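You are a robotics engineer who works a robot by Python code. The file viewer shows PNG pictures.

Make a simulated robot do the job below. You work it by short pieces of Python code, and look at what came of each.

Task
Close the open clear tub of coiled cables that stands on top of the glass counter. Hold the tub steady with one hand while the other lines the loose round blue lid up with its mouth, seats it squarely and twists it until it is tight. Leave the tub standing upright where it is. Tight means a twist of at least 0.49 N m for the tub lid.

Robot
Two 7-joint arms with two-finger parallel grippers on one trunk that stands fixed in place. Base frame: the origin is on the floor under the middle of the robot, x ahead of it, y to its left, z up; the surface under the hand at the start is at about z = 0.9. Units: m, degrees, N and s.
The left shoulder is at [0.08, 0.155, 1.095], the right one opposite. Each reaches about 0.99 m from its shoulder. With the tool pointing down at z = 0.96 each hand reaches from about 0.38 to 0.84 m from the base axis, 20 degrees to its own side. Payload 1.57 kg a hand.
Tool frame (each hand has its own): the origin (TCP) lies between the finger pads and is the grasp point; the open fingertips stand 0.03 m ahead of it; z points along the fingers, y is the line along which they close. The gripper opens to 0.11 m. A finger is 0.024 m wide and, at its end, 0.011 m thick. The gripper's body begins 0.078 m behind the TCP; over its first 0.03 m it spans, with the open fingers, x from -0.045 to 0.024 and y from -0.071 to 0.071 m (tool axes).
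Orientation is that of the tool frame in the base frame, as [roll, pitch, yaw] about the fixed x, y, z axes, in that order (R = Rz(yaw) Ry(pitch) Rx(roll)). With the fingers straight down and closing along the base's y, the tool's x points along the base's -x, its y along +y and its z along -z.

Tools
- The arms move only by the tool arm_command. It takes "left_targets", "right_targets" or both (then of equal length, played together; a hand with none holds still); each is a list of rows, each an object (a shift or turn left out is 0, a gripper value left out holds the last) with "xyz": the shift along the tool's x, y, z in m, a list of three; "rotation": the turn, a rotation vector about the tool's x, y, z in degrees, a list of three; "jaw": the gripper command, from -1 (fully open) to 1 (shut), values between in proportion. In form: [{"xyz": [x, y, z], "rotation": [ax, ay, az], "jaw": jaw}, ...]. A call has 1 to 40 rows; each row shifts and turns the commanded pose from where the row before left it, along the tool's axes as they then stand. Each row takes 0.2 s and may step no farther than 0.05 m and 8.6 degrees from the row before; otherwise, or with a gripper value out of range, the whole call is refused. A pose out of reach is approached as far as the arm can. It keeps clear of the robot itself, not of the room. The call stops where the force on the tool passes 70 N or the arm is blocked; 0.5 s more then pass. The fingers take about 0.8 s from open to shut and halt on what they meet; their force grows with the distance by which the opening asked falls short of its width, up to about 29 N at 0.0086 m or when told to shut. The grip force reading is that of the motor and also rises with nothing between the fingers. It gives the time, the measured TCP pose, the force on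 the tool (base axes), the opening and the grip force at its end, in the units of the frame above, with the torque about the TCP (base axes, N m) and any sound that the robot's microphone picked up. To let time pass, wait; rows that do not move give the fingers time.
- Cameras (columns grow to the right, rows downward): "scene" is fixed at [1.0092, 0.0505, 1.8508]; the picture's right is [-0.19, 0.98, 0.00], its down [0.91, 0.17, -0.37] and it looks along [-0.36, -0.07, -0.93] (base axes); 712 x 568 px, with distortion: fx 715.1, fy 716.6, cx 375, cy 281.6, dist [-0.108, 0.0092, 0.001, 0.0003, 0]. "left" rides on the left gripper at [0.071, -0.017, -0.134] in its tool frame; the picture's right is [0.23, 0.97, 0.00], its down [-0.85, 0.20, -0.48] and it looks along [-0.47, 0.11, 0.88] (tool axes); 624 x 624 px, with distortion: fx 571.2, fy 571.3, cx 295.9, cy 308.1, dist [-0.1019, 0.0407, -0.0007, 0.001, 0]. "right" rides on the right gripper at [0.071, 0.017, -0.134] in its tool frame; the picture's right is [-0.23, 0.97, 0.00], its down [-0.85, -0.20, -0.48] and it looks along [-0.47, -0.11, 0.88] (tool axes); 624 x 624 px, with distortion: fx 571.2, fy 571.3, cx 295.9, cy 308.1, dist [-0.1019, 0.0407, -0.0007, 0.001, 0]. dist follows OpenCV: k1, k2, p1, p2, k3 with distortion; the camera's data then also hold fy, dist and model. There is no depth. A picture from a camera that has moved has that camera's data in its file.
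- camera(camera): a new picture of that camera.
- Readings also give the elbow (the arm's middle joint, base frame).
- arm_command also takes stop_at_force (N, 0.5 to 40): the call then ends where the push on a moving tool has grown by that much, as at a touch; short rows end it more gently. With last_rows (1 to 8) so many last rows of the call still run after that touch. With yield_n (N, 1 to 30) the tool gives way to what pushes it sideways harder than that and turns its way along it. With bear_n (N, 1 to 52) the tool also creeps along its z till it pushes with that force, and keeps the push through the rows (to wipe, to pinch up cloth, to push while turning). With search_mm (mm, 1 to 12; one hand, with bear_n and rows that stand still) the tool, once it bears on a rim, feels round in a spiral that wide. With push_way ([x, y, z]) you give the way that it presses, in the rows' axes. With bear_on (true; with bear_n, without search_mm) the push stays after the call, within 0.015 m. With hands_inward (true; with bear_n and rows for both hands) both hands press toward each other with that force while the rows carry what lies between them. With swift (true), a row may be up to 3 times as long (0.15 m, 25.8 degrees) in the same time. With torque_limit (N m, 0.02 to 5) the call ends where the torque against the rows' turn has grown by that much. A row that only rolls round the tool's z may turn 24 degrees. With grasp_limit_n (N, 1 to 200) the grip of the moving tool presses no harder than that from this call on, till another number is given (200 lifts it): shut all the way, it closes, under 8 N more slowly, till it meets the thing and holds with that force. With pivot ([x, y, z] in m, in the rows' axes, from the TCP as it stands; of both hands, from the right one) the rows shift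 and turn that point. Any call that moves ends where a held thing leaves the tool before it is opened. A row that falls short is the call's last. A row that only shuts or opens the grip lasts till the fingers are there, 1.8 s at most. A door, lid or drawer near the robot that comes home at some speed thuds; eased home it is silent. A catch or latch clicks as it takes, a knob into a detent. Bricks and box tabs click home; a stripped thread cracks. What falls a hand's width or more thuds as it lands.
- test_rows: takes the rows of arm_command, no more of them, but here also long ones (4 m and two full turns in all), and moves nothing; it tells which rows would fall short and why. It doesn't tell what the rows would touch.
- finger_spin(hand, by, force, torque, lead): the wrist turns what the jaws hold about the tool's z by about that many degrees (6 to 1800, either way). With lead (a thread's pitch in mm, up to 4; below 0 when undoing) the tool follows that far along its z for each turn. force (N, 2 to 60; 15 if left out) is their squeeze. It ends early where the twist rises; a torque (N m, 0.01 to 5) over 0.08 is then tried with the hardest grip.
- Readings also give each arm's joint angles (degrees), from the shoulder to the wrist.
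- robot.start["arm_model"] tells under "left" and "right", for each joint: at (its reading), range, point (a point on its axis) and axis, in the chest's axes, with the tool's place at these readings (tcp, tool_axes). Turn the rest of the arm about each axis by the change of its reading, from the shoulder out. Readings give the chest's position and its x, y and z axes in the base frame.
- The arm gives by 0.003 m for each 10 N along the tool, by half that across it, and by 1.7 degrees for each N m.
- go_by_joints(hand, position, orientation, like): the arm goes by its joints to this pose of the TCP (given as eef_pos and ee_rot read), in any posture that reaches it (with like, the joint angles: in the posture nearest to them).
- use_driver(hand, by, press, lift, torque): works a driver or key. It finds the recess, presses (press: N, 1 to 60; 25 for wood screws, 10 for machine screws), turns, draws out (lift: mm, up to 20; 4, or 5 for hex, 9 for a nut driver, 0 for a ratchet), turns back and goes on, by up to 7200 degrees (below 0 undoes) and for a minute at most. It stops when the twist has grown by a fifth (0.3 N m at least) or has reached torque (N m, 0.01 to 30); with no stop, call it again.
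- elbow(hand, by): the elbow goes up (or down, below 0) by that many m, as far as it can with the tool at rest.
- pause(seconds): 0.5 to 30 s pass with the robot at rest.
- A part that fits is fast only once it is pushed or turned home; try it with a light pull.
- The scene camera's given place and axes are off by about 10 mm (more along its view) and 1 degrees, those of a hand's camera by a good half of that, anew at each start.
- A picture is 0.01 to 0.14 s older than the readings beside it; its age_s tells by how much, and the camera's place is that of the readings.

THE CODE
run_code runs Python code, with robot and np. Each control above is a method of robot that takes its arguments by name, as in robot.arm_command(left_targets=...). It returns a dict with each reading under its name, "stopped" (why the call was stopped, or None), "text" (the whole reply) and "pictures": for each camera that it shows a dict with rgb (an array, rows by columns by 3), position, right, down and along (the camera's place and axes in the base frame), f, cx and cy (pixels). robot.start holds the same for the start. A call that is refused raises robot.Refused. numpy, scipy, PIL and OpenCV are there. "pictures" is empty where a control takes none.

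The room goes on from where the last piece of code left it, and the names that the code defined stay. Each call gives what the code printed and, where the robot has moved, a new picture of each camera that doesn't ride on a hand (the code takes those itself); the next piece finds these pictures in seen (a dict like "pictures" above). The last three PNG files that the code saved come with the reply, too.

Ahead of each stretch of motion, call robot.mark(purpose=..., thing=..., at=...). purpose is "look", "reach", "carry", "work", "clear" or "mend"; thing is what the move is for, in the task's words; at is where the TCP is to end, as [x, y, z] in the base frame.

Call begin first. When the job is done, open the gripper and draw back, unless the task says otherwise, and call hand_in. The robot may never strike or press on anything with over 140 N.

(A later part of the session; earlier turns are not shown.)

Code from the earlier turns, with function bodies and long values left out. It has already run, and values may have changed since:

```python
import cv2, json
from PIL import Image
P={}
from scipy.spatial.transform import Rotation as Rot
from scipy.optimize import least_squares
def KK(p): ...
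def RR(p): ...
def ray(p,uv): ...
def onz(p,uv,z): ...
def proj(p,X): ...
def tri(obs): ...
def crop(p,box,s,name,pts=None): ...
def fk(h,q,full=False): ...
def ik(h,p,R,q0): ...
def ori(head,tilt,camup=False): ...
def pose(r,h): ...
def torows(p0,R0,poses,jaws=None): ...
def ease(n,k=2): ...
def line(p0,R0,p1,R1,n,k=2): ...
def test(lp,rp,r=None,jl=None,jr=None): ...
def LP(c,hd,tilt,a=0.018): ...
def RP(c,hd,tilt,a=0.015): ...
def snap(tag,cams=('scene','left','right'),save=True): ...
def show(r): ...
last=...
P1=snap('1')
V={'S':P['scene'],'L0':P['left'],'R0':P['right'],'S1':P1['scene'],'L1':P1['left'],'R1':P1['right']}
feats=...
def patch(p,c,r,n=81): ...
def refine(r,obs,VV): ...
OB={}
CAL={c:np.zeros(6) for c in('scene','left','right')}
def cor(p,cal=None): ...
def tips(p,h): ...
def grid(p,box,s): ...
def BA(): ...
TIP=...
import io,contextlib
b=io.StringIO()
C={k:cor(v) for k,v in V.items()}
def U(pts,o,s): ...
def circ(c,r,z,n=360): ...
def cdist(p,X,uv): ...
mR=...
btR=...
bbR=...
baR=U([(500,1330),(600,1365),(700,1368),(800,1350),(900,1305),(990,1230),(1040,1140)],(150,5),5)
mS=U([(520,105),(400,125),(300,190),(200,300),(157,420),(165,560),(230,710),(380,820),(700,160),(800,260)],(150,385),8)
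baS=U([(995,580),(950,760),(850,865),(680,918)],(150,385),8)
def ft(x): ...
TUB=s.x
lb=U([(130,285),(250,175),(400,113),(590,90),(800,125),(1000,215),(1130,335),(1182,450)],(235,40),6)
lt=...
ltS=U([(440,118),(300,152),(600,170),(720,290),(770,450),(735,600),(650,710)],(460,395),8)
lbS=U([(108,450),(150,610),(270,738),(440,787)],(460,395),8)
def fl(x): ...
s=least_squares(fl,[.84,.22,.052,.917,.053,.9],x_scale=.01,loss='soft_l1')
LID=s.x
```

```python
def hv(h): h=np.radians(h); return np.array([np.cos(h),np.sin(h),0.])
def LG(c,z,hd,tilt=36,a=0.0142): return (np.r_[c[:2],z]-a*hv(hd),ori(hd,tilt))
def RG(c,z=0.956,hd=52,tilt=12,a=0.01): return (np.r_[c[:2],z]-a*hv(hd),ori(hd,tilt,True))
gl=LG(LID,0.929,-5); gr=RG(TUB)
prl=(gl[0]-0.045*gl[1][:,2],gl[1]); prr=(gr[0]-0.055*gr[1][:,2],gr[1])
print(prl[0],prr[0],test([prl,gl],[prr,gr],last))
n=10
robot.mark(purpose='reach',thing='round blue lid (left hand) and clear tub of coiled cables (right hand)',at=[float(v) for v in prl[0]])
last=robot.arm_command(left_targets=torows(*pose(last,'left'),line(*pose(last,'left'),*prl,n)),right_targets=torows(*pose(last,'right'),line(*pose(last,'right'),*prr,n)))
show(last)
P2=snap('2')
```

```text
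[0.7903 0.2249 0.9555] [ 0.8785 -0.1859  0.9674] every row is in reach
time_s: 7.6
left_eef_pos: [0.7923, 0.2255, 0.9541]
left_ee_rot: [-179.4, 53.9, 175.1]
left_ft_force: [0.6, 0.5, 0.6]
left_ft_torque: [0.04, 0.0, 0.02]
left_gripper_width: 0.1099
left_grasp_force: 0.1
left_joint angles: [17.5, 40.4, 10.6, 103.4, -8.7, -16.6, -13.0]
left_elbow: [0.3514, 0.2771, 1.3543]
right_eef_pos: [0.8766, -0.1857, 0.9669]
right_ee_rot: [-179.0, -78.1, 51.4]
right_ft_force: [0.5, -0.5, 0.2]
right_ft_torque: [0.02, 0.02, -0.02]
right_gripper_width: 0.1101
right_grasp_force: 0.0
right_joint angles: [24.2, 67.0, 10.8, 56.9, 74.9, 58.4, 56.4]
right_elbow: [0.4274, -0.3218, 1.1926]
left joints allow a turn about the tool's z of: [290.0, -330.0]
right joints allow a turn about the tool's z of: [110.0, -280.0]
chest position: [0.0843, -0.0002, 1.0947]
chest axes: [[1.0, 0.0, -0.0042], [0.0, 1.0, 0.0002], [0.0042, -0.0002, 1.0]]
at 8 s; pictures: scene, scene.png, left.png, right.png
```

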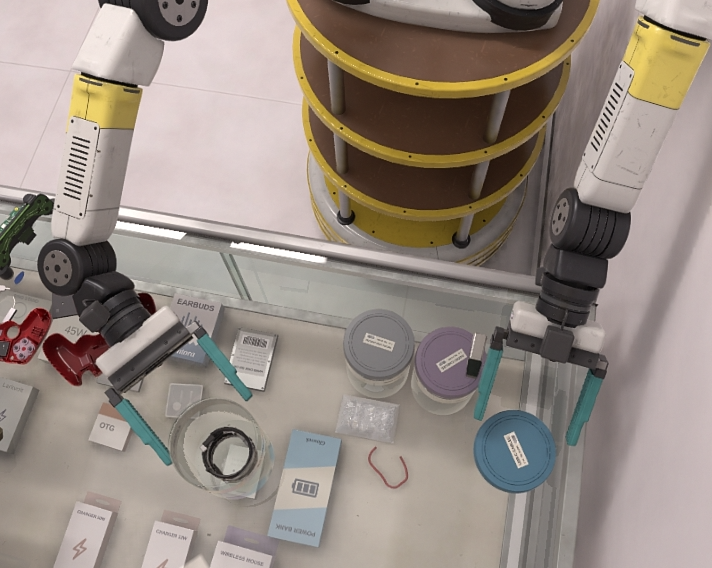

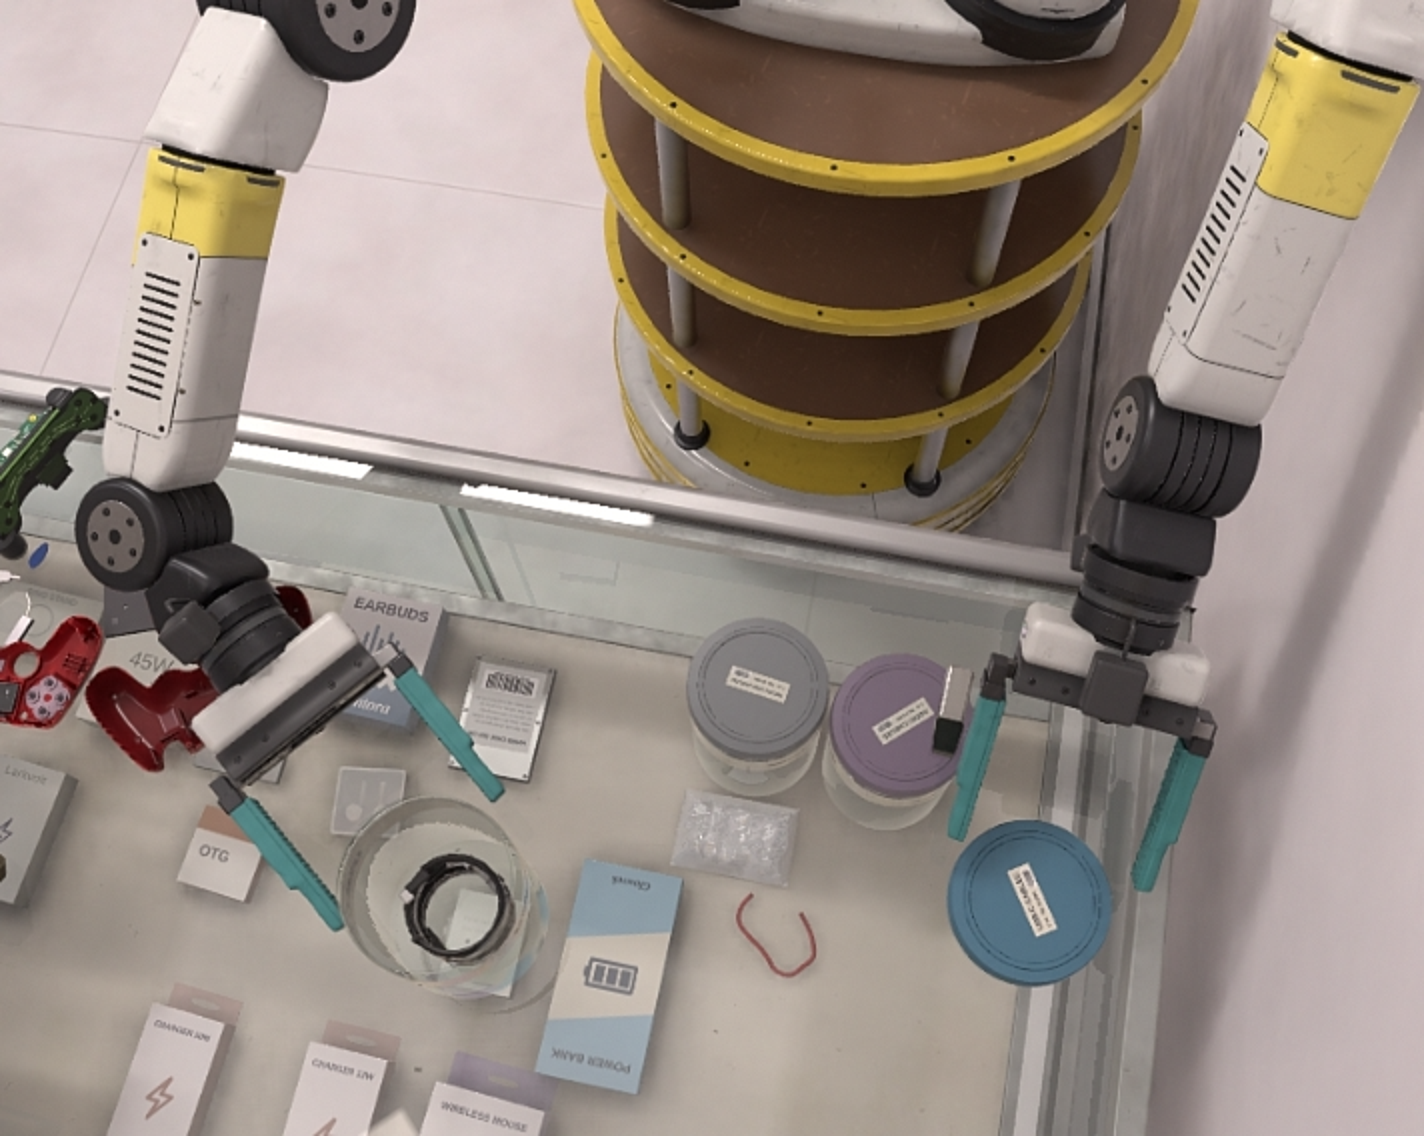

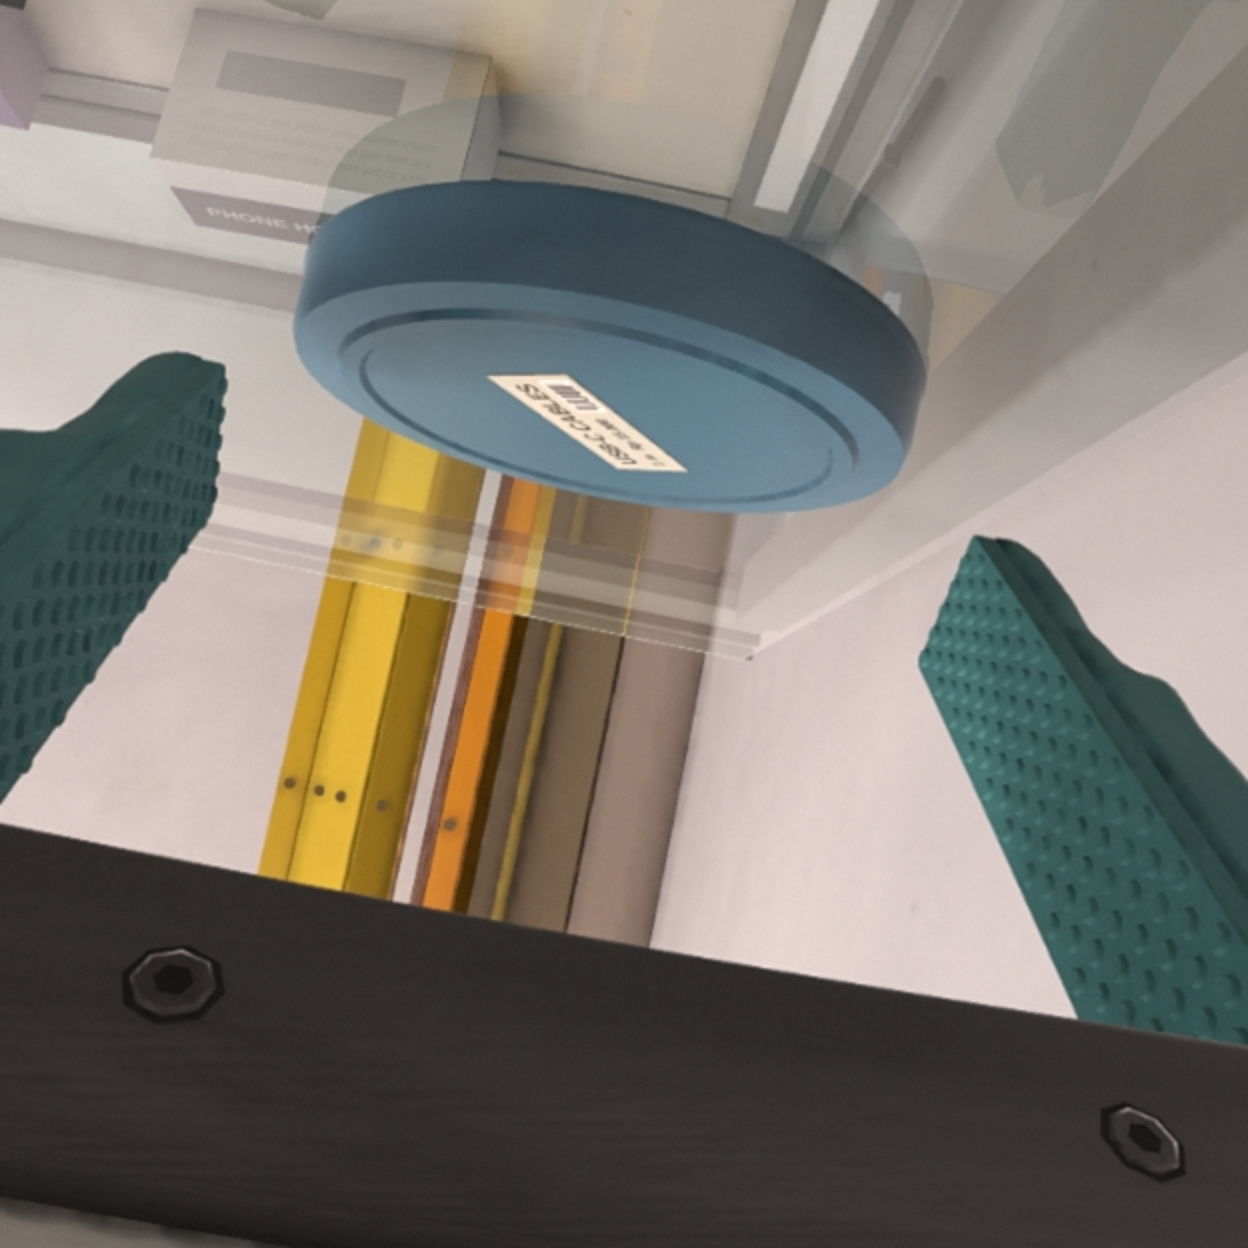

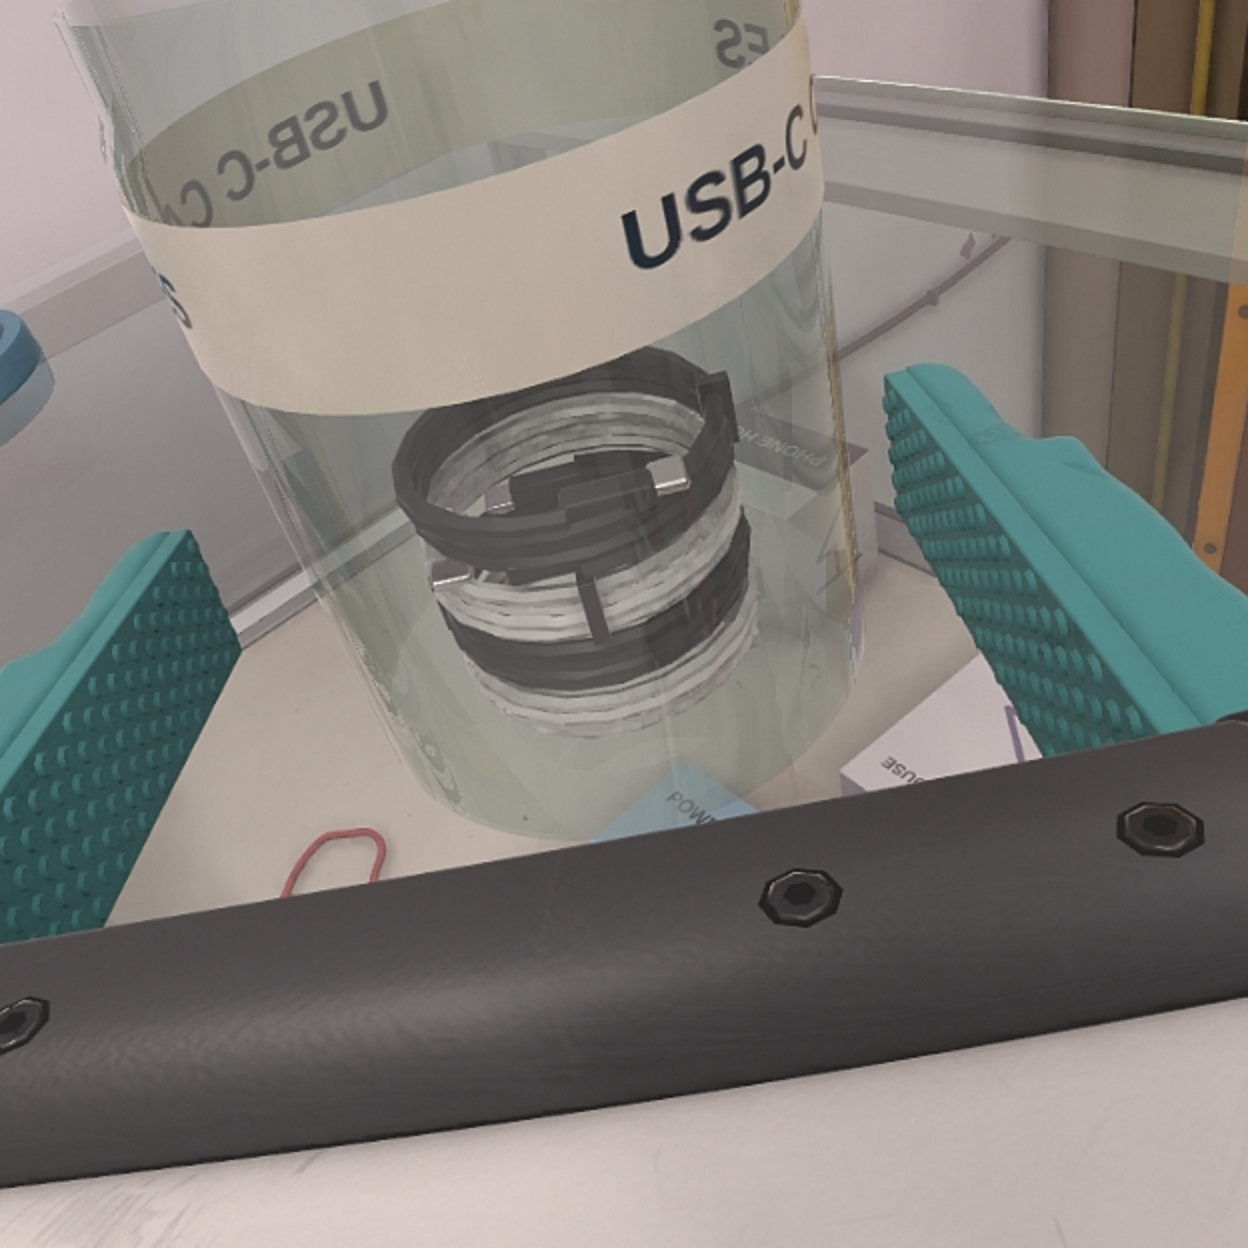

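```python
from scipy.ndimage import map_coordinates, gaussian_filter
V.update({'S2':P2['scene'],'L2':P2['left'],'R2':P2['right']}); C={k:cor(v) for k,v in V.items()}
def snapedge(p,X,uv,w=3.5):
    q=proj(p,X); im=gaussian_filter(p['rgb'].astype(float),(0.6,0.6,0)); out=[]
    for u in np.array(uv,float):
        i=np.argmin(((q-u)**2).sum(1)); t=q[(i+1)%len(q)]-q[i-1]; t/=np.linalg.norm(t); nn=np.array([-t[1],t[0]])
        ss=np.arange(-w,w+.01,.1); prof=0
        for a in(-2,-1,0,1,2):
            pts=u+a*t+ss[:,None]*nn; prof=prof+np.stack([map_coordinates(im[...,c],[pts[:,1],pts[:,0]],order=3,prefilter=False) for c in range(3)],1)
        g=np.linalg.norm(np.gradient(prof,axis=0),axis=1); out.append(u+ss[np.argmax(g)]*nn)
    return np.array(out)
H=lambda pts:U(pts,(0,0),2)
E=[] # (view, circle name, points)
def cmodel(x):
    return {'mouth':circ(x[0:2],x[2],x[3]),'bt':circ(x[0:2],x[4],x[5]),'bb':circ(x[0:2],x[4],x[6]),'base':circ(x[0:2],x[7],x[8]),'lt':circ(x[9:11],x[11],x[12]),'lb':circ(x[9:11],x[13],x[14])}
G=np.r_[TUB,LID]; M=cmodel(G)
def add(k,nm,pts,sn=True,sg=.4): E.append((k,nm,snapedge(C[k],M[nm],pts) if sn else pts,sg))
add('L1','lb',lb);add('L1','lt',lt);add('S','lt',ltS,False);add('S','lb',lbS,False)
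add('R1','mouth',mR,False,1);add('R1','bt',btR);add('R1','bb',bbR);add('R1','base',baR,False,1);add('S','mouth',mS,False,.6)
add('L2','lb',H([(325,225),(380,196),(480,181),(600,189),(720,219),(820,261),(890,311),(918,355)]))
add('L2','lt',H([(340,298),(420,283),(520,284),(640,304),(760,343),(850,393),(305,360),(360,414),(470,464),(600,498),(720,512),(820,507),(885,486)]))
add('R2','bt',H([(160,224),(230,227),(350,212),(480,180),(600,139),(700,96),(770,52),(170,125),(260,73),(400,17)]))
add('R2','bb',H([(250,403),(340,415),(440,406),(540,381),(680,329),(760,277),(805,230),(370,188),(470,150)]))
add('R2','base',H([(460,812),(540,835),(780,775),(830,725)]),False,1.5)
# label corners and other shared points
def sub(p,uv,w=3):
    g=cv2.cvtColor(p['rgb'],cv2.COLOR_RGB2GRAY); return cv2.cornerSubPix(g,np.array(uv,np.float32).reshape(-1,1,2),(w,w),(-1,-1),(3,30,.01)).reshape(-1,2).astype(float)
c1=U([(441,487),(592,455),(772,742),(634,767)],(235,40),6); c2=H([(487,377),(572,374),(688,471),(617,469)]); cs=U([(347,325),(433,288),(551,552),(468,590)],(460,395),8)
for i in range(4): OB['lc%d'%i]={'L1':c1[i],'L2':c2[i],'S':cs[i]}
for i,(a,b) in enumerate(zip([(341,682),(369,683.5),(391,682),(429,686),(496,679)],[(290,783),(319,790.5),(341,796.5),(382,805),(450,824)])): pass
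OB['corner']={'L1':H([(739,668)])[0],'L2':H([(751,659)])[0]}
OB['plug']={'R1':U([(795,932)],(150,5),5)[0],'R2':H([(672,484)])[0]}
OB['tie']={'R1':U([(708,1115)],(150,5),5)[0],'R2':H([(602,640)])[0]}
def BA2():
    global G
    names=list(OB); X0=[tri([(cor(V[k]),uv) for k,uv in OB[n].items()])[0] for n in names]
    hk=[k for k in V if k[0]!='S']; ng=len(G)
    def f(x,verb=False):
        cal={'scene':x[:6],'left':x[6:12],'right':x[12:18]}; g=x[18:21]; M=cmodel(x[21:21+ng]); X=x[21+ng:].reshape(-1,3)
        C={k:cor(v,cal) for k,v in V.items()}; r=[]
        for n,Xi in zip(names,X):
            e=[(proj(C[k],Xi)[0]-uv) for k,uv in OB[n].items()]; r+=[v/0.6 for v in e]
            if verb: print(n,Xi,np.round(np.ravel(e),1))
        for k,h,sy,sx,uv,sg in TIP:
            pp,R=V[k]['poses'][h]; e=proj(C[k],pp+R@np.array([sx*(.012+g[0]),sy*(V[k]['w'][h]/2+g[1]),.03+g[2]]))[0]-uv; r.append(e/sg*1.5)
            if verb: print(k,h,sy,sx,np.round(e,1))
        for k,nm,pts,sg in E:
            e=cdist(C[k],M[nm],pts); r.append(e/sg/1.5)
            if verb: print(k,nm,np.round(e,1))
        s=np.array([.01,.01,.02,.017,.017,.017])
        r+=[x[:6]/s,x[6:12]/s/.6,x[12:18]/s/.6,(g-[0,.0005,0])/.0007]
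        return np.concatenate(r)
    s=least_squares(f,np.r_[CAL['scene'],CAL['left'],CAL['right'],0,0,0,G,np.ravel(X0)],loss='soft_l1',f_scale=1.5,x_scale=.01,max_nfev=15)
    f(s.x,True); x=s.x; CAL.update({'scene':x[:6],'left':x[6:12],'right':x[12:18]}); G=x[21:21+ng]; print(CAL,x[18:21]); print('G',G)
    print('sd',np.sqrt(np.diag(np.linalg.inv(s.jac.T@s.jac)))[21:21+ng])
BA2(); C={k:cor(v) for k,v in V.items()}
print('wall',onz(C['S'],[(556,130),(543,260)],0),onz(C['L0'],[(405,0),(365,135)],0),onz(C['L0'],[(405,0),(365,135)],0.08))
print('counter edge',onz(C['L2'],[(765,640),(1240,355)],0.9))
```

```text
lidlabel [0.842  0.22   0.9141] [-0.  -0.4 -0.4  1.5 -0.9 -0.4]
purple [0.7134 0.1272 0.8283] [-0. -0.  0.  0.]
grey [0.7068 0.0186 0.8339] [-0.2  0.2  0.6 -0.3]
batt [ 0.9226 -0.0589  0.6989] [-0.2 -0.1 -0.2  0.3 -0.1 -0.3]
pb [ 0.9868 -0.0611  0.6985] [-0.3  0.1 -0.3  0.3]
wire [0.8924 0.0807 0.6782] [-0.4  0.  -0.6  0.4  0.1 -0.1]
ear [ 0.7047 -0.3042  0.7132] [-0.2  0.2  0.4 -0.1]
ssd [ 0.7067 -0.1921  0.6915] [-0.3  0.3  0.7 -0.2]
chip [ 0.8132 -0.3332  0.9113] [-0.2  0.2  0.4  0. ]
ch12 [ 1.0264 -0.2392  0.7115] [-0.3  0.2  0.4 -0. ]
glow [ 0.8477 -0.0586  0.699 ] [-0.1  0.1 -0.1  0.2]
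lc0 [0.8257 0.2022 0.9158] [ 0.2  0.3 -0.1 -0.2  0.2 -0.1]
lc1 [0.8175 0.2156 0.9155] [ 1.   0.2 -0.5 -0.1  0.3  0.1]
lc2 [0.8562 0.2389 0.9156] [-0.3  0.2  0.3 -0.1 -0.3 -0.2]
lc3 [0.8647 0.226  0.9157] [-0.3 -0.   0.3  0.1 -0.5 -0.1]
corner [1.2235 0.3154 0.8994] [ 0.1  0.  -0.1 -0. ]
plug [ 0.9207 -0.1656  0.9527] [ 1.1 -0.1 -0.4  0. ]
tie [ 0.9076 -0.1504  0.9179] [ 0.5 -0.3 -0.2  0.1]
L1 left -1 1 [-0.3  0.2]
L1 left -1 -1 [-0.5 -0.8]
L1 left 1 1 [0.2 0.1]
L1 left 1 -1 [-0.3 -0.1]
R1 right -1 1 [0.5 0.3]
R1 right -1 -1 [0.7 0.4]
R1 right 1 1 [-0.  -0.8]
R1 right 1 -1 [ 1.5 -2.7]
S1 left -1 -1 [1.  0.1]
S1 left 1 -1 [0.6 0.2]
S1 left 1 1 [0.2 0.1]
S1 right -1 1 [-0.  -0.1]
S1 right 1 -1 [0.7 0.1]
S right -1 1 [-0.2 -0.4]
S right -1 -1 [-0.4 -0.2]
S right 1 -1 [ 0.1 -0.1]
S left -1 -1 [-0.1 -0.8]
S left 1 -1 [-0.8  0.1]
L1 lb [ 0.3  0.5  0.2  0.2  0.1  0.2  0.3 -0. ]
L1 lt [-2.1  0.   0.1  0.1 -0.1  0.   0.6  0.6  0.4  0.2  0.3  0.3  0.5 -0.3]
S lt [-0.4  0.4 -0.1 -0.4 -0.8 -0.2 -0.6]
S lb [ 0.3 -0.1 -0.4 -0.2]
R1 mouth [-0.4 -0.7 -0.2  0.6  0.3  1.2  1.6  0.7  1.4 -0.5 -0.6  0.   0.2  0.7]
R1 bt [-0.3  0.1  0.1  0.1  0.4 -0.5 -0.3 -0.3  0.2  0.2  0.4  0.6]
R1 bb [-0.5 -0.1  0.2  0.2  0.4  0.7 -0.4 -0.3 -0.1  0.   0.3]
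R1 base [-0.9 -0.3  0.2  0.1  0.2  0.1  0.5]
S mouth [-1.  -1.3 -0.2 -0.5 -0.1  0.9  0.2 -0.9 -0.2  0.2]
L2 lb [-2.9 -0.  -0.  -0.  -0.1  0.  -0.1  0.2]
L2 lt [ 0.   0.  -0.1  0.2  0.2  0.   0.1  0.1 -0.1 -0.3 -0.3 -0.1 -0.2]
R2 bt [ 0.3  0.1  0.3  0.2  0.1 -0.3 -0.8 -0.   0.   0.1]
R2 bb [ 0.1  0.2  0.2  0.3 -0.  -0.5 -1.   3.3 -0.4]
R2 base [ 1.   1.6 -1.2 -1.1]
{'scene': array([ 0.0022, -0.0004,  0.0047, -0.0024,  0.015 , -0.0011]), 'left': array([ 0.001 ,  0.0005,  0.01  , -0.0034, -0.0026, -0.0067]), 'right': array([ 0.0064,  0.001 , -0.0023, -0.005 ,  0.011 ,  0.0047])} [-0.0004  0.0008  0.0001]
G [ 0.9191 -0.1364  0.0496  1.0446  0.0525  1.0203  0.9929  0.0517  0.8995
  0.8413  0.2204  0.0522  0.9146  0.0535  0.9006]
sd [0.0003 0.0005 0.0003 0.0004 0.0002 0.0003 0.0003 0.0015 0.0025 0.0005
 0.0002 0.0002 0.0003 0.0002 0.0004]
wall [[-0.3039  0.4038  0.    ]
 [ 0.1384  0.4032  0.    ]] [[0.3521 0.3867 0.    ]
 [0.6399 0.3843 0.    ]] [[0.3557 0.3737 0.08  ]
 [0.6259 0.3715 0.08  ]]
counter edge [[ 0.3853 -0.0317  0.9   ]
 [ 0.8364  0.5467  0.9   ]]
at 8 s; pictures: none, as the robot has not moved
```

```python
TC=G[0:2].copy(); LC=G[9:11].copy()
gl=LG(LC,0.930,-5); gr=RG(TC)
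def err(h,g):
    p,R=pose(last,h); print(h,'err base',(p-g[0])*1000,'tool',g[1].T@(p-g[0])*1000,'rot',Rot.from_matrix(R@g[1].T).as_rotvec(degrees=True))
n=8
robot.mark(purpose='reach',thing='round blue lid (left hand) and clear tub of coiled cables (right hand)',at=[float(v) for v in gl[0]])
last=robot.arm_command(left_targets=torows(*pose(last,'left'),line(*pose(last,'left'),*gl,n)),right_targets=torows(*pose(last,'right'),line(*pose(last,'right'),*gr,n)),stop_at_force=6)
show(last); err('left',gl); err('right',gr)
P3=snap('3',save=False)
def over(p,Xs,name,s=2,box=None):
    q=cor(p); h,w=p['rgb'].shape[:2]; X=np.vstack(Xs); X=X[((X-q['position'])@q['along'])>0.02]; crop(q,box or (0,0,w,h),s,name,np.clip(proj(q,X),-2000,2000))
M=cmodel(G)
over(P3['left'],[M['lt'][::4],M['lb'][::4]],'left.png'); over(P3['right'],[M[k][::4] for k in('bt','bb','mouth','base')],'right.png')
```

```text
time_s: 10.9
left_eef_pos: [0.8266, 0.222, 0.9296]
left_ee_rot: [179.6, 54.1, 174.8]
left_ft_force: [-0.4, 0.6, -0.1]
left_ft_torque: [0.01, 0.01, 0.01]
left_gripper_width: 0.1099
left_grasp_force: 0.1
left_joint angles: [14.7, 46.2, 8.3, 96.1, -7.2, -15.7, -13.6]
left_elbow: [0.3813, 0.2644, 1.325]
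right_eef_pos: [0.915, -0.144, 0.9542]
right_ee_rot: [-179.1, -78.0, 50.7]
right_ft_force: [-0.4, 0.8, 1.2]
right_ft_torque: [0.04, -0.01, -0.01]
right_gripper_width: 0.1101
right_grasp_force: 0.1
right_joint angles: [19.2, 73.2, 10.6, 46.3, 74.1, 55.9, 61.7]
right_elbow: [0.4488, -0.2854, 1.1534]
left joints allow a turn about the tool's z of: [290.0, -330.0]
right joints allow a turn about the tool's z of: [110.0, -240.0]
chest position: [0.0846, 0.0, 1.0947]
chest axes: [[1.0, 0.0, -0.0044], [0.0, 1.0, 0.0001], [0.0044, -0.0001, 1.0]]
left err base [-0.5442  0.3369 -0.4   ] tool [ 0.6595  0.2882 -0.2273] rot [ 0.225  -0.1205  0.1238]
right err base [ 2.017  0.231 -1.8  ] tool [-1.4646  1.4472  1.7669] rot [ 0.1169  0.1461 -0.4197]
at 11 s; pictures: scene, left.png, right.png
```

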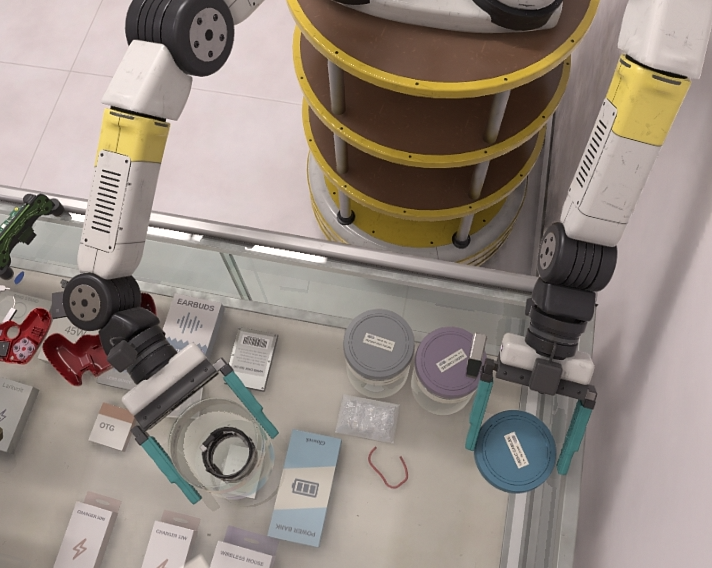

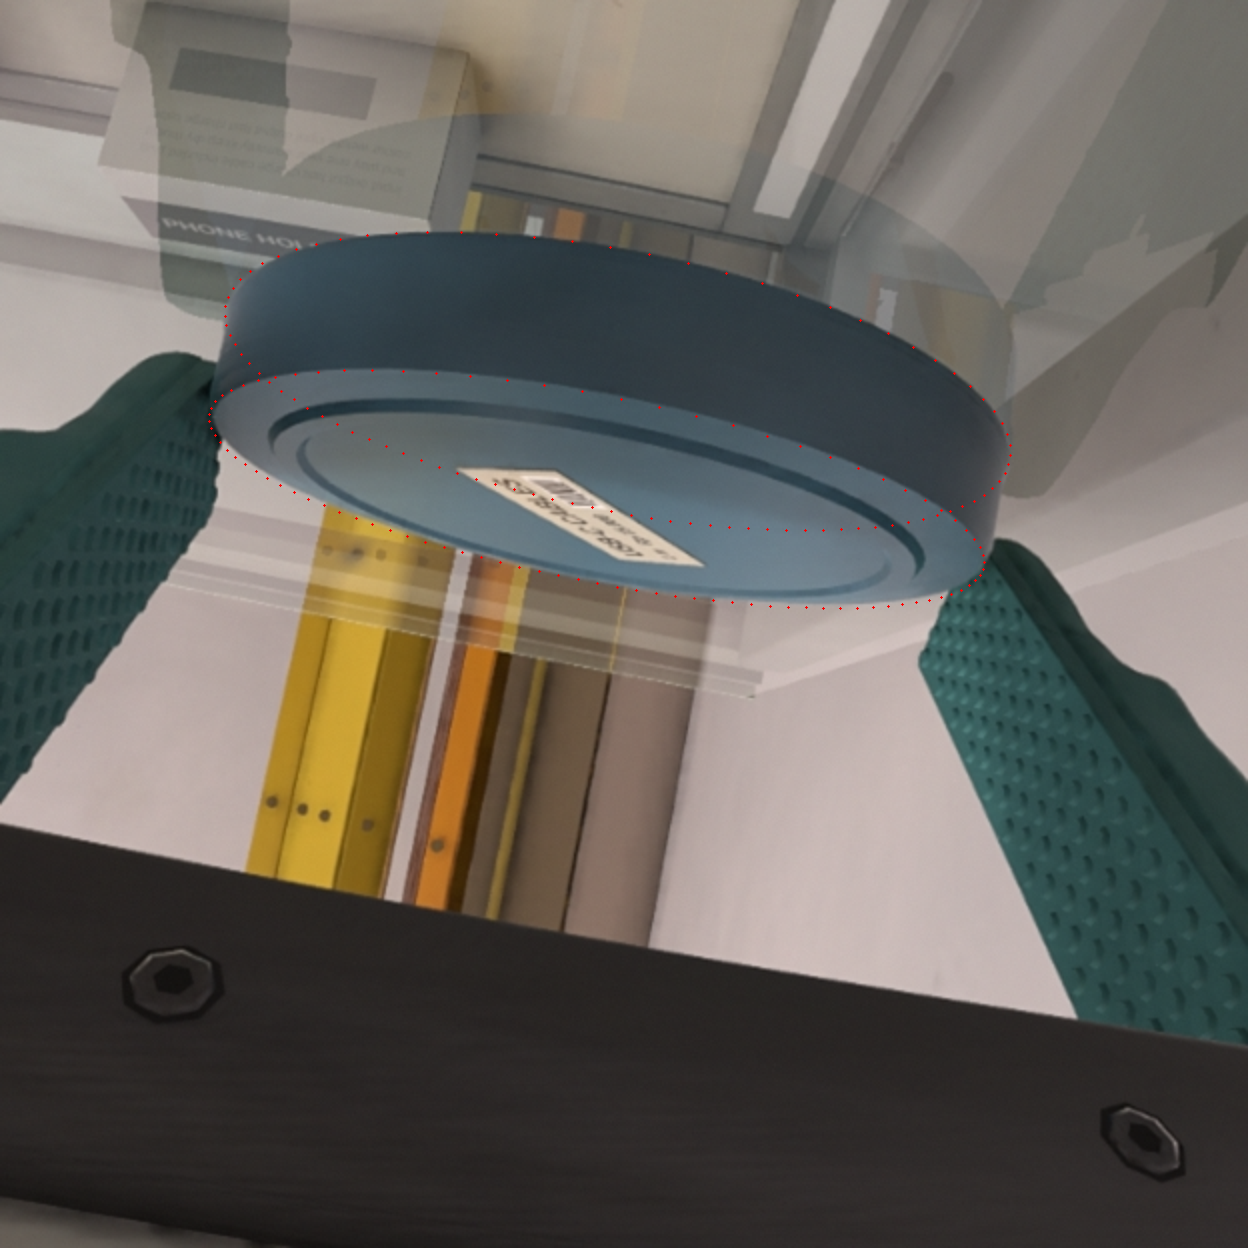

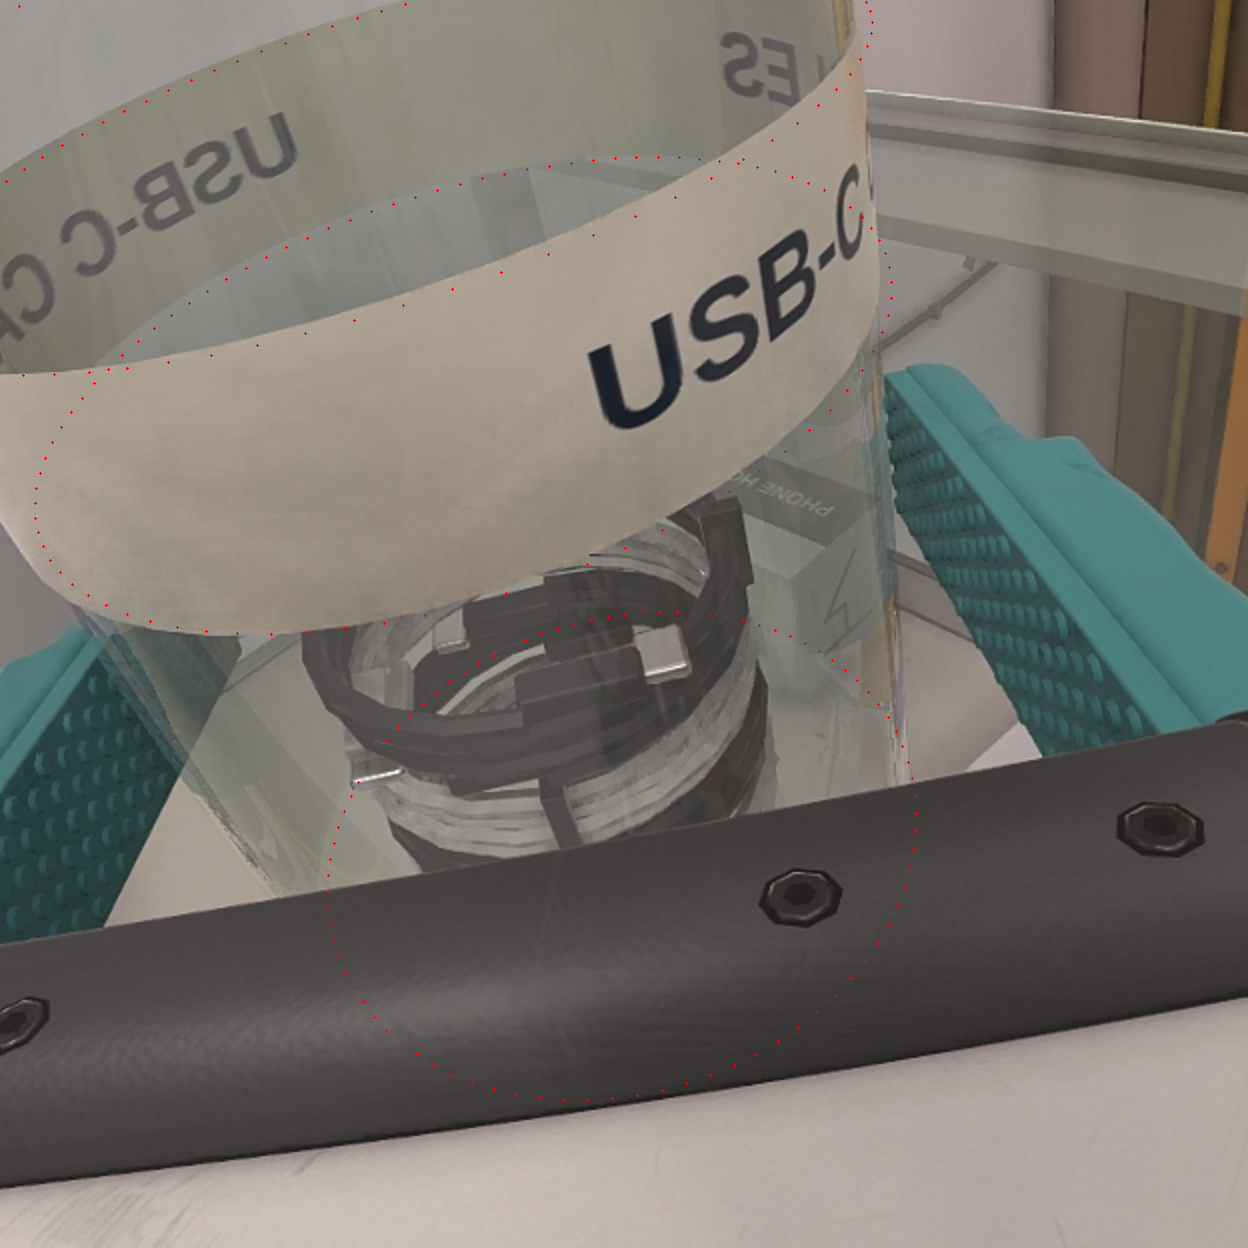

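```python
robot.mark(purpose='reach',thing='round blue lid (left hand) and clear tub of coiled cables (right hand)',at=[float(v) for v in gl[0]])
last=robot.arm_command(left_targets=[{'xyz':[0,0,0.0006]},{'jaw':1},{},{}],right_targets=[{'xyz':[0,-0.0018,0]},{'jaw':1},{},{}])
show(last); err('left',gl); err('right',gr)
P4=snap('4',save=False)
over(P4['left'],[M['lt'][::4],M['lb'][::4]],'left.png'); over(P4['right'],[M[k][::4] for k in('bt','bb','mouth','base')],'right.png')
```

```text
time_s: 12.1
left_eef_pos: [0.8272, 0.2209, 0.9295]
left_ee_rot: [179.4, 54.1, 174.9]
left_ft_force: [0.3, -0.2, 0.1]
left_mean force: [0.07, 0.19, 0.4]
left_ft_torque: [-0.02, 0.01, -0.01]
left_gripper_width: 0.1058
left_grasp_force: 28.5
left_joint angles: [14.5, 46.4, 8.2, 96.2, -7.1, -16.1, -13.6]
left_elbow: [0.382, 0.265, 1.3237]
right_eef_pos: [0.9139, -0.1426, 0.9559]
right_ee_rot: [177.8, -78.1, 53.9]
right_ft_force: [0.3, -0.6, -0.7]
right_mean force: [-0.06, -0.24, 0.0]
right_ft_torque: [-0.03, -0.01, -0.04]
right_gripper_width: 0.1016
right_grasp_force: 29.2
right_joint angles: [19.4, 72.7, 10.9, 47.5, 74.5, 55.3, 60.2]
right_elbow: [0.4464, -0.2884, 1.1549]
left joints allow a turn about the tool's z of: [290.0, -330.0]
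right joints allow a turn about the tool's z of: [110.0, -240.0]
chest position: [0.0846, -0.0001, 1.0947]
chest axes: [[1.0, 0.0, -0.0044], [0.0, 1.0, 0.0001], [0.0044, -0.0001, 1.0]]
left err base [ 0.0558 -0.7631 -0.5   ] tool [ 0.3328 -0.7553  0.3926] rot [ 0.3421 -0.1306  0.3857]
right err base [ 0.917  1.631 -0.1  ] tool [ 0.2868 -0.2815  1.8301] rot [-0.1946 -0.4238 -0.2523]
at 12 s; pictures: scene, left.png, right.png
```

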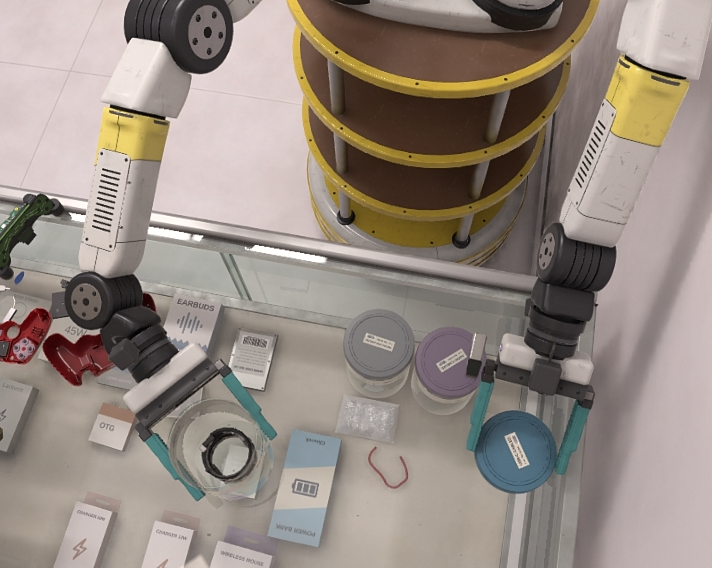

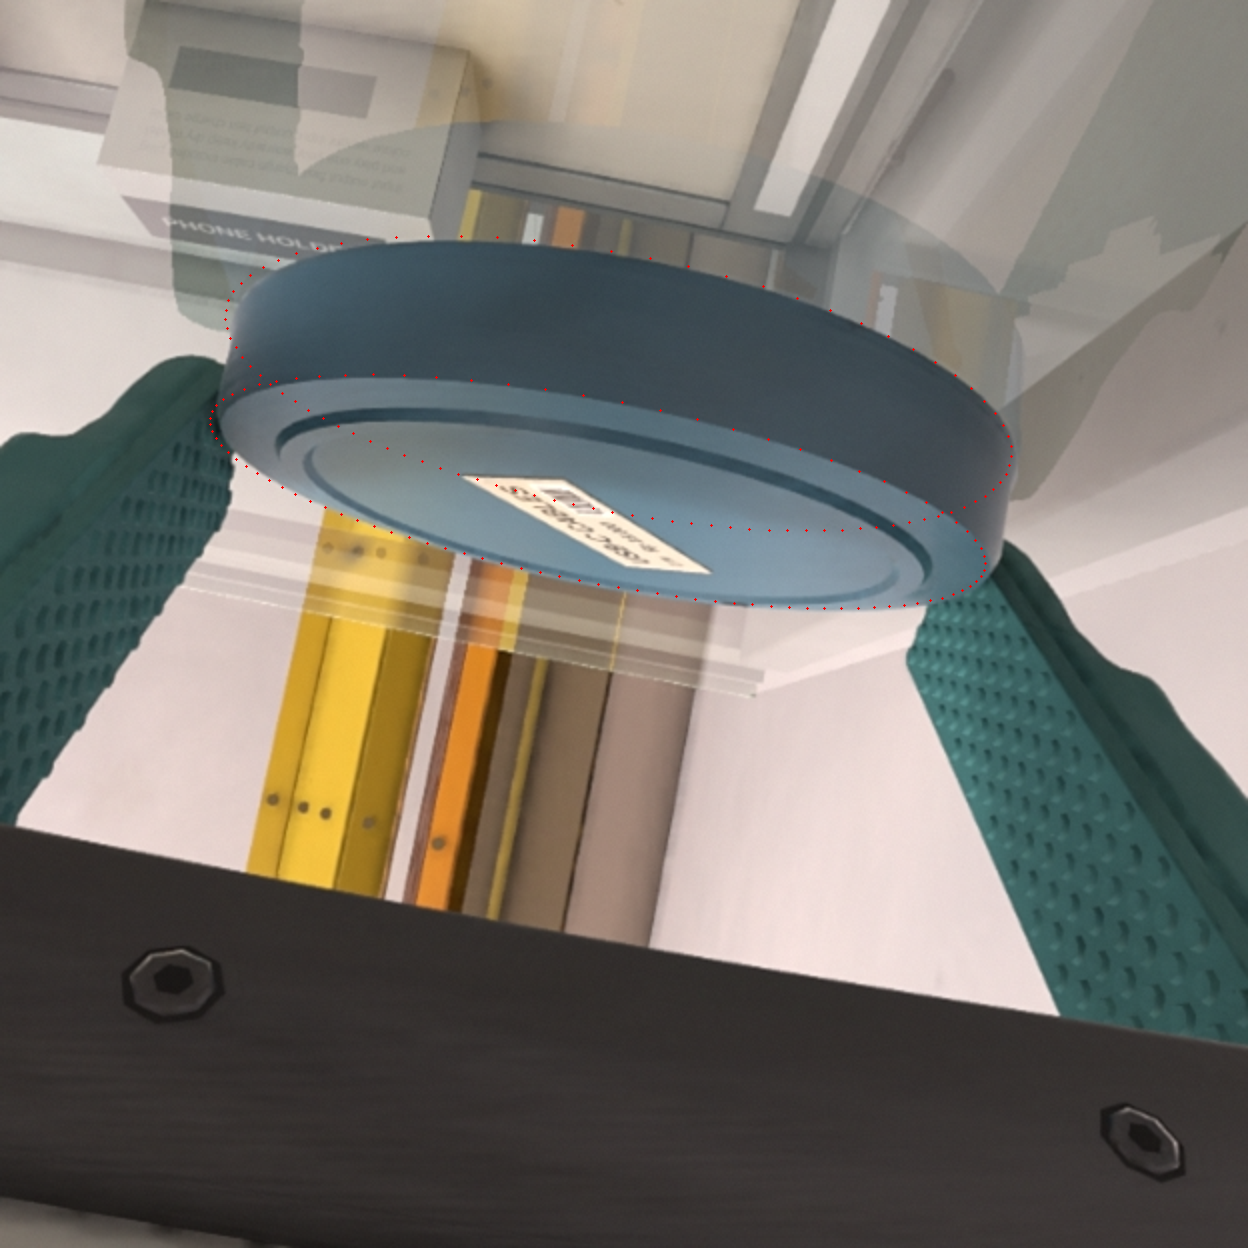

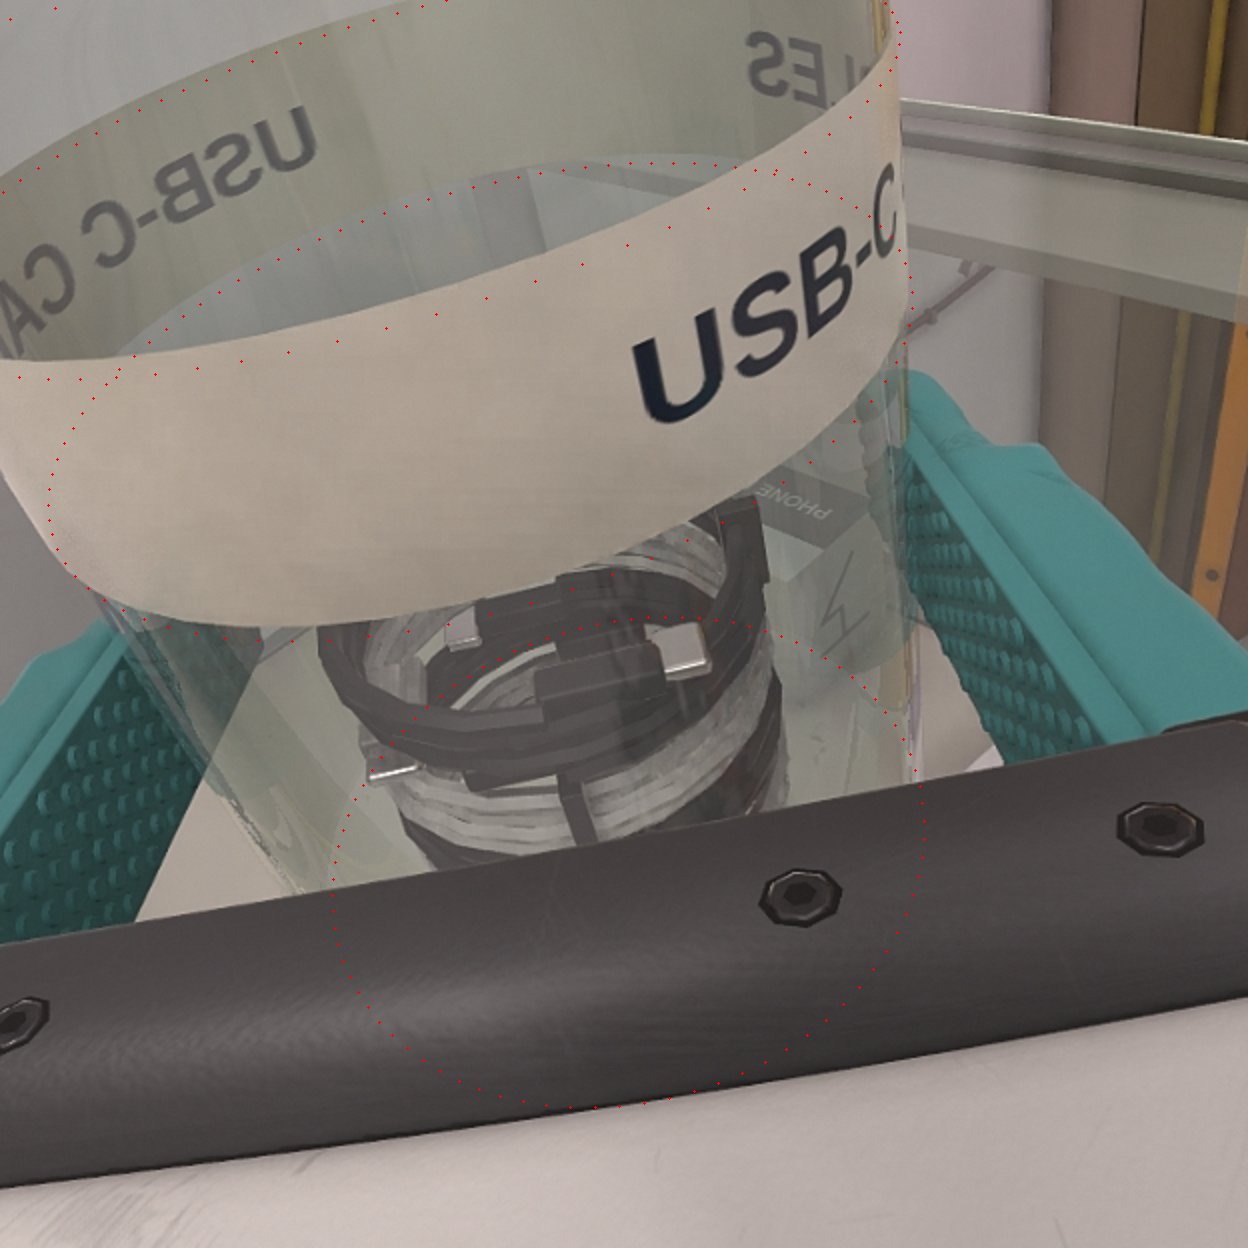

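```python
H0=8
tg=LG(TC,1.087,H0)
p0,R0=pose(last,'left'); B=[p0,np.array([0.83,0.215,1.09]),np.array([0.875,0.04,1.12]),tg[0]]
rv=Rot.from_matrix(R0.T@tg[1]).as_rotvec()
path=[((1-s)**3*B[0]+3*(1-s)**2*s*B[1]+3*(1-s)*s*s*B[2]+s**3*B[3],R0@Rot.from_rotvec(rv*s).as_matrix()) for s in ease(17,3)]
print([(round(np.linalg.norm(p[:2]+[.014,0]-TC),3),round(p[2]-.029,3)) for p,_ in path])
t=test(path+[LG(TC,1.062,h) for h in (8,-5,-20,-35,-45,-50,-53,-56,-60)],None,last); print(t)
rows=torows(p0,R0,path); print(max(np.linalg.norm(r['xyz']) for r in rows))
assert 'every row' in robot.test_rows(left_targets=rows)['text']
robot.mark(purpose='carry',thing='round blue lid',at=[float(v) for v in tg[0]])
last=robot.arm_command(left_targets=rows)
show(last); err('left',tg)
P5=snap('5',save=False)
def inhand(X,pa,pb): return (np.array(X)-pa[0])@pa[1]@pb[1].T+pb[0]
gp=P4['left']['poses']['left']
over(P5['left'],[inhand(M[k][::4],gp,pose(last,'left')) for k in('lt','lb')]+[M[k][::4] for k in('bt','bb','mouth')],'left.png'); over(P5['right'],[M[k][::4] for k in('bt','bb','mouth','base')],'right.png')
```

```text
[(np.float64(0.365), np.float64(0.909)), (np.float64(0.363), np.float64(0.925)), (np.float64(0.358), np.float64(0.948)), (np.float64(0.347), np.float64(0.974)), (np.float64(0.331), np.float64(0.997)), (np.float64(0.311), np.float64(1.017)), (np.float64(0.288), np.float64(1.033)), (np.float64(0.262), np.float64(1.046)), (np.float64(0.232), np.float64(1.056)), (np.float64(0.2), np.float64(1.064)), (np.float64(0.167), np.float64(1.068)), (np.float64(0.131), np.float64(1.07)), (np.float64(0.094), np.float64(1.069)), (np.float64(0.056), np.float64(1.066)), (np.float64(0.027), np.float64(1.063)), (np.float64(0.008), np.float64(1.06)), (np.float64(0.002), np.float64(1.058))]
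every row is in reach
0.03805184162352565
time_s: 16.1
left_eef_pos: [0.9049, -0.1391, 1.088]
left_ee_rot: [180.0, 54.2, -172.4]
left_ft_force: [-0.2, 0.1, -0.1]
left_ft_torque: [0.02, 0.01, -0.02]
left_gripper_width: 0.1038
left_grasp_force: 28.6
left_joint angles: [-46.2, 71.5, -58.6, 44.5, 19.6, 34.3, 32.5]
left_elbow: [0.3657, -0.0746, 1.2402]
right_eef_pos: [0.9134, -0.1439, 0.9553]
right_ee_rot: [177.9, -78.1, 53.8]
right_ft_force: [-0.7, 0.1, 1.5]
right_ft_torque: [-0.01, -0.03, 0.0]
right_gripper_width: 0.1016
right_grasp_force: 28.9
right_joint angles: [19.3, 72.6, 10.9, 47.6, 74.4, 55.3, 60.1]
right_elbow: [0.4469, -0.2863, 1.1536]
left joints allow a turn about the tool's z of: [230.0, -150.0]
chest position: [0.0847, -0.0012, 1.0952]
chest axes: [[1.0, -0.0001, -0.0043], [0.0001, 1.0, 0.0014], [0.0043, -0.0014, 1.0]]
left err base [-0.1778 -0.7729  1.    ] tool [-0.6423 -0.7406 -0.8173] rot [ 0.0271 -0.1981 -0.4   ]
at 16 s; pictures: scene, left.png, right.png
```

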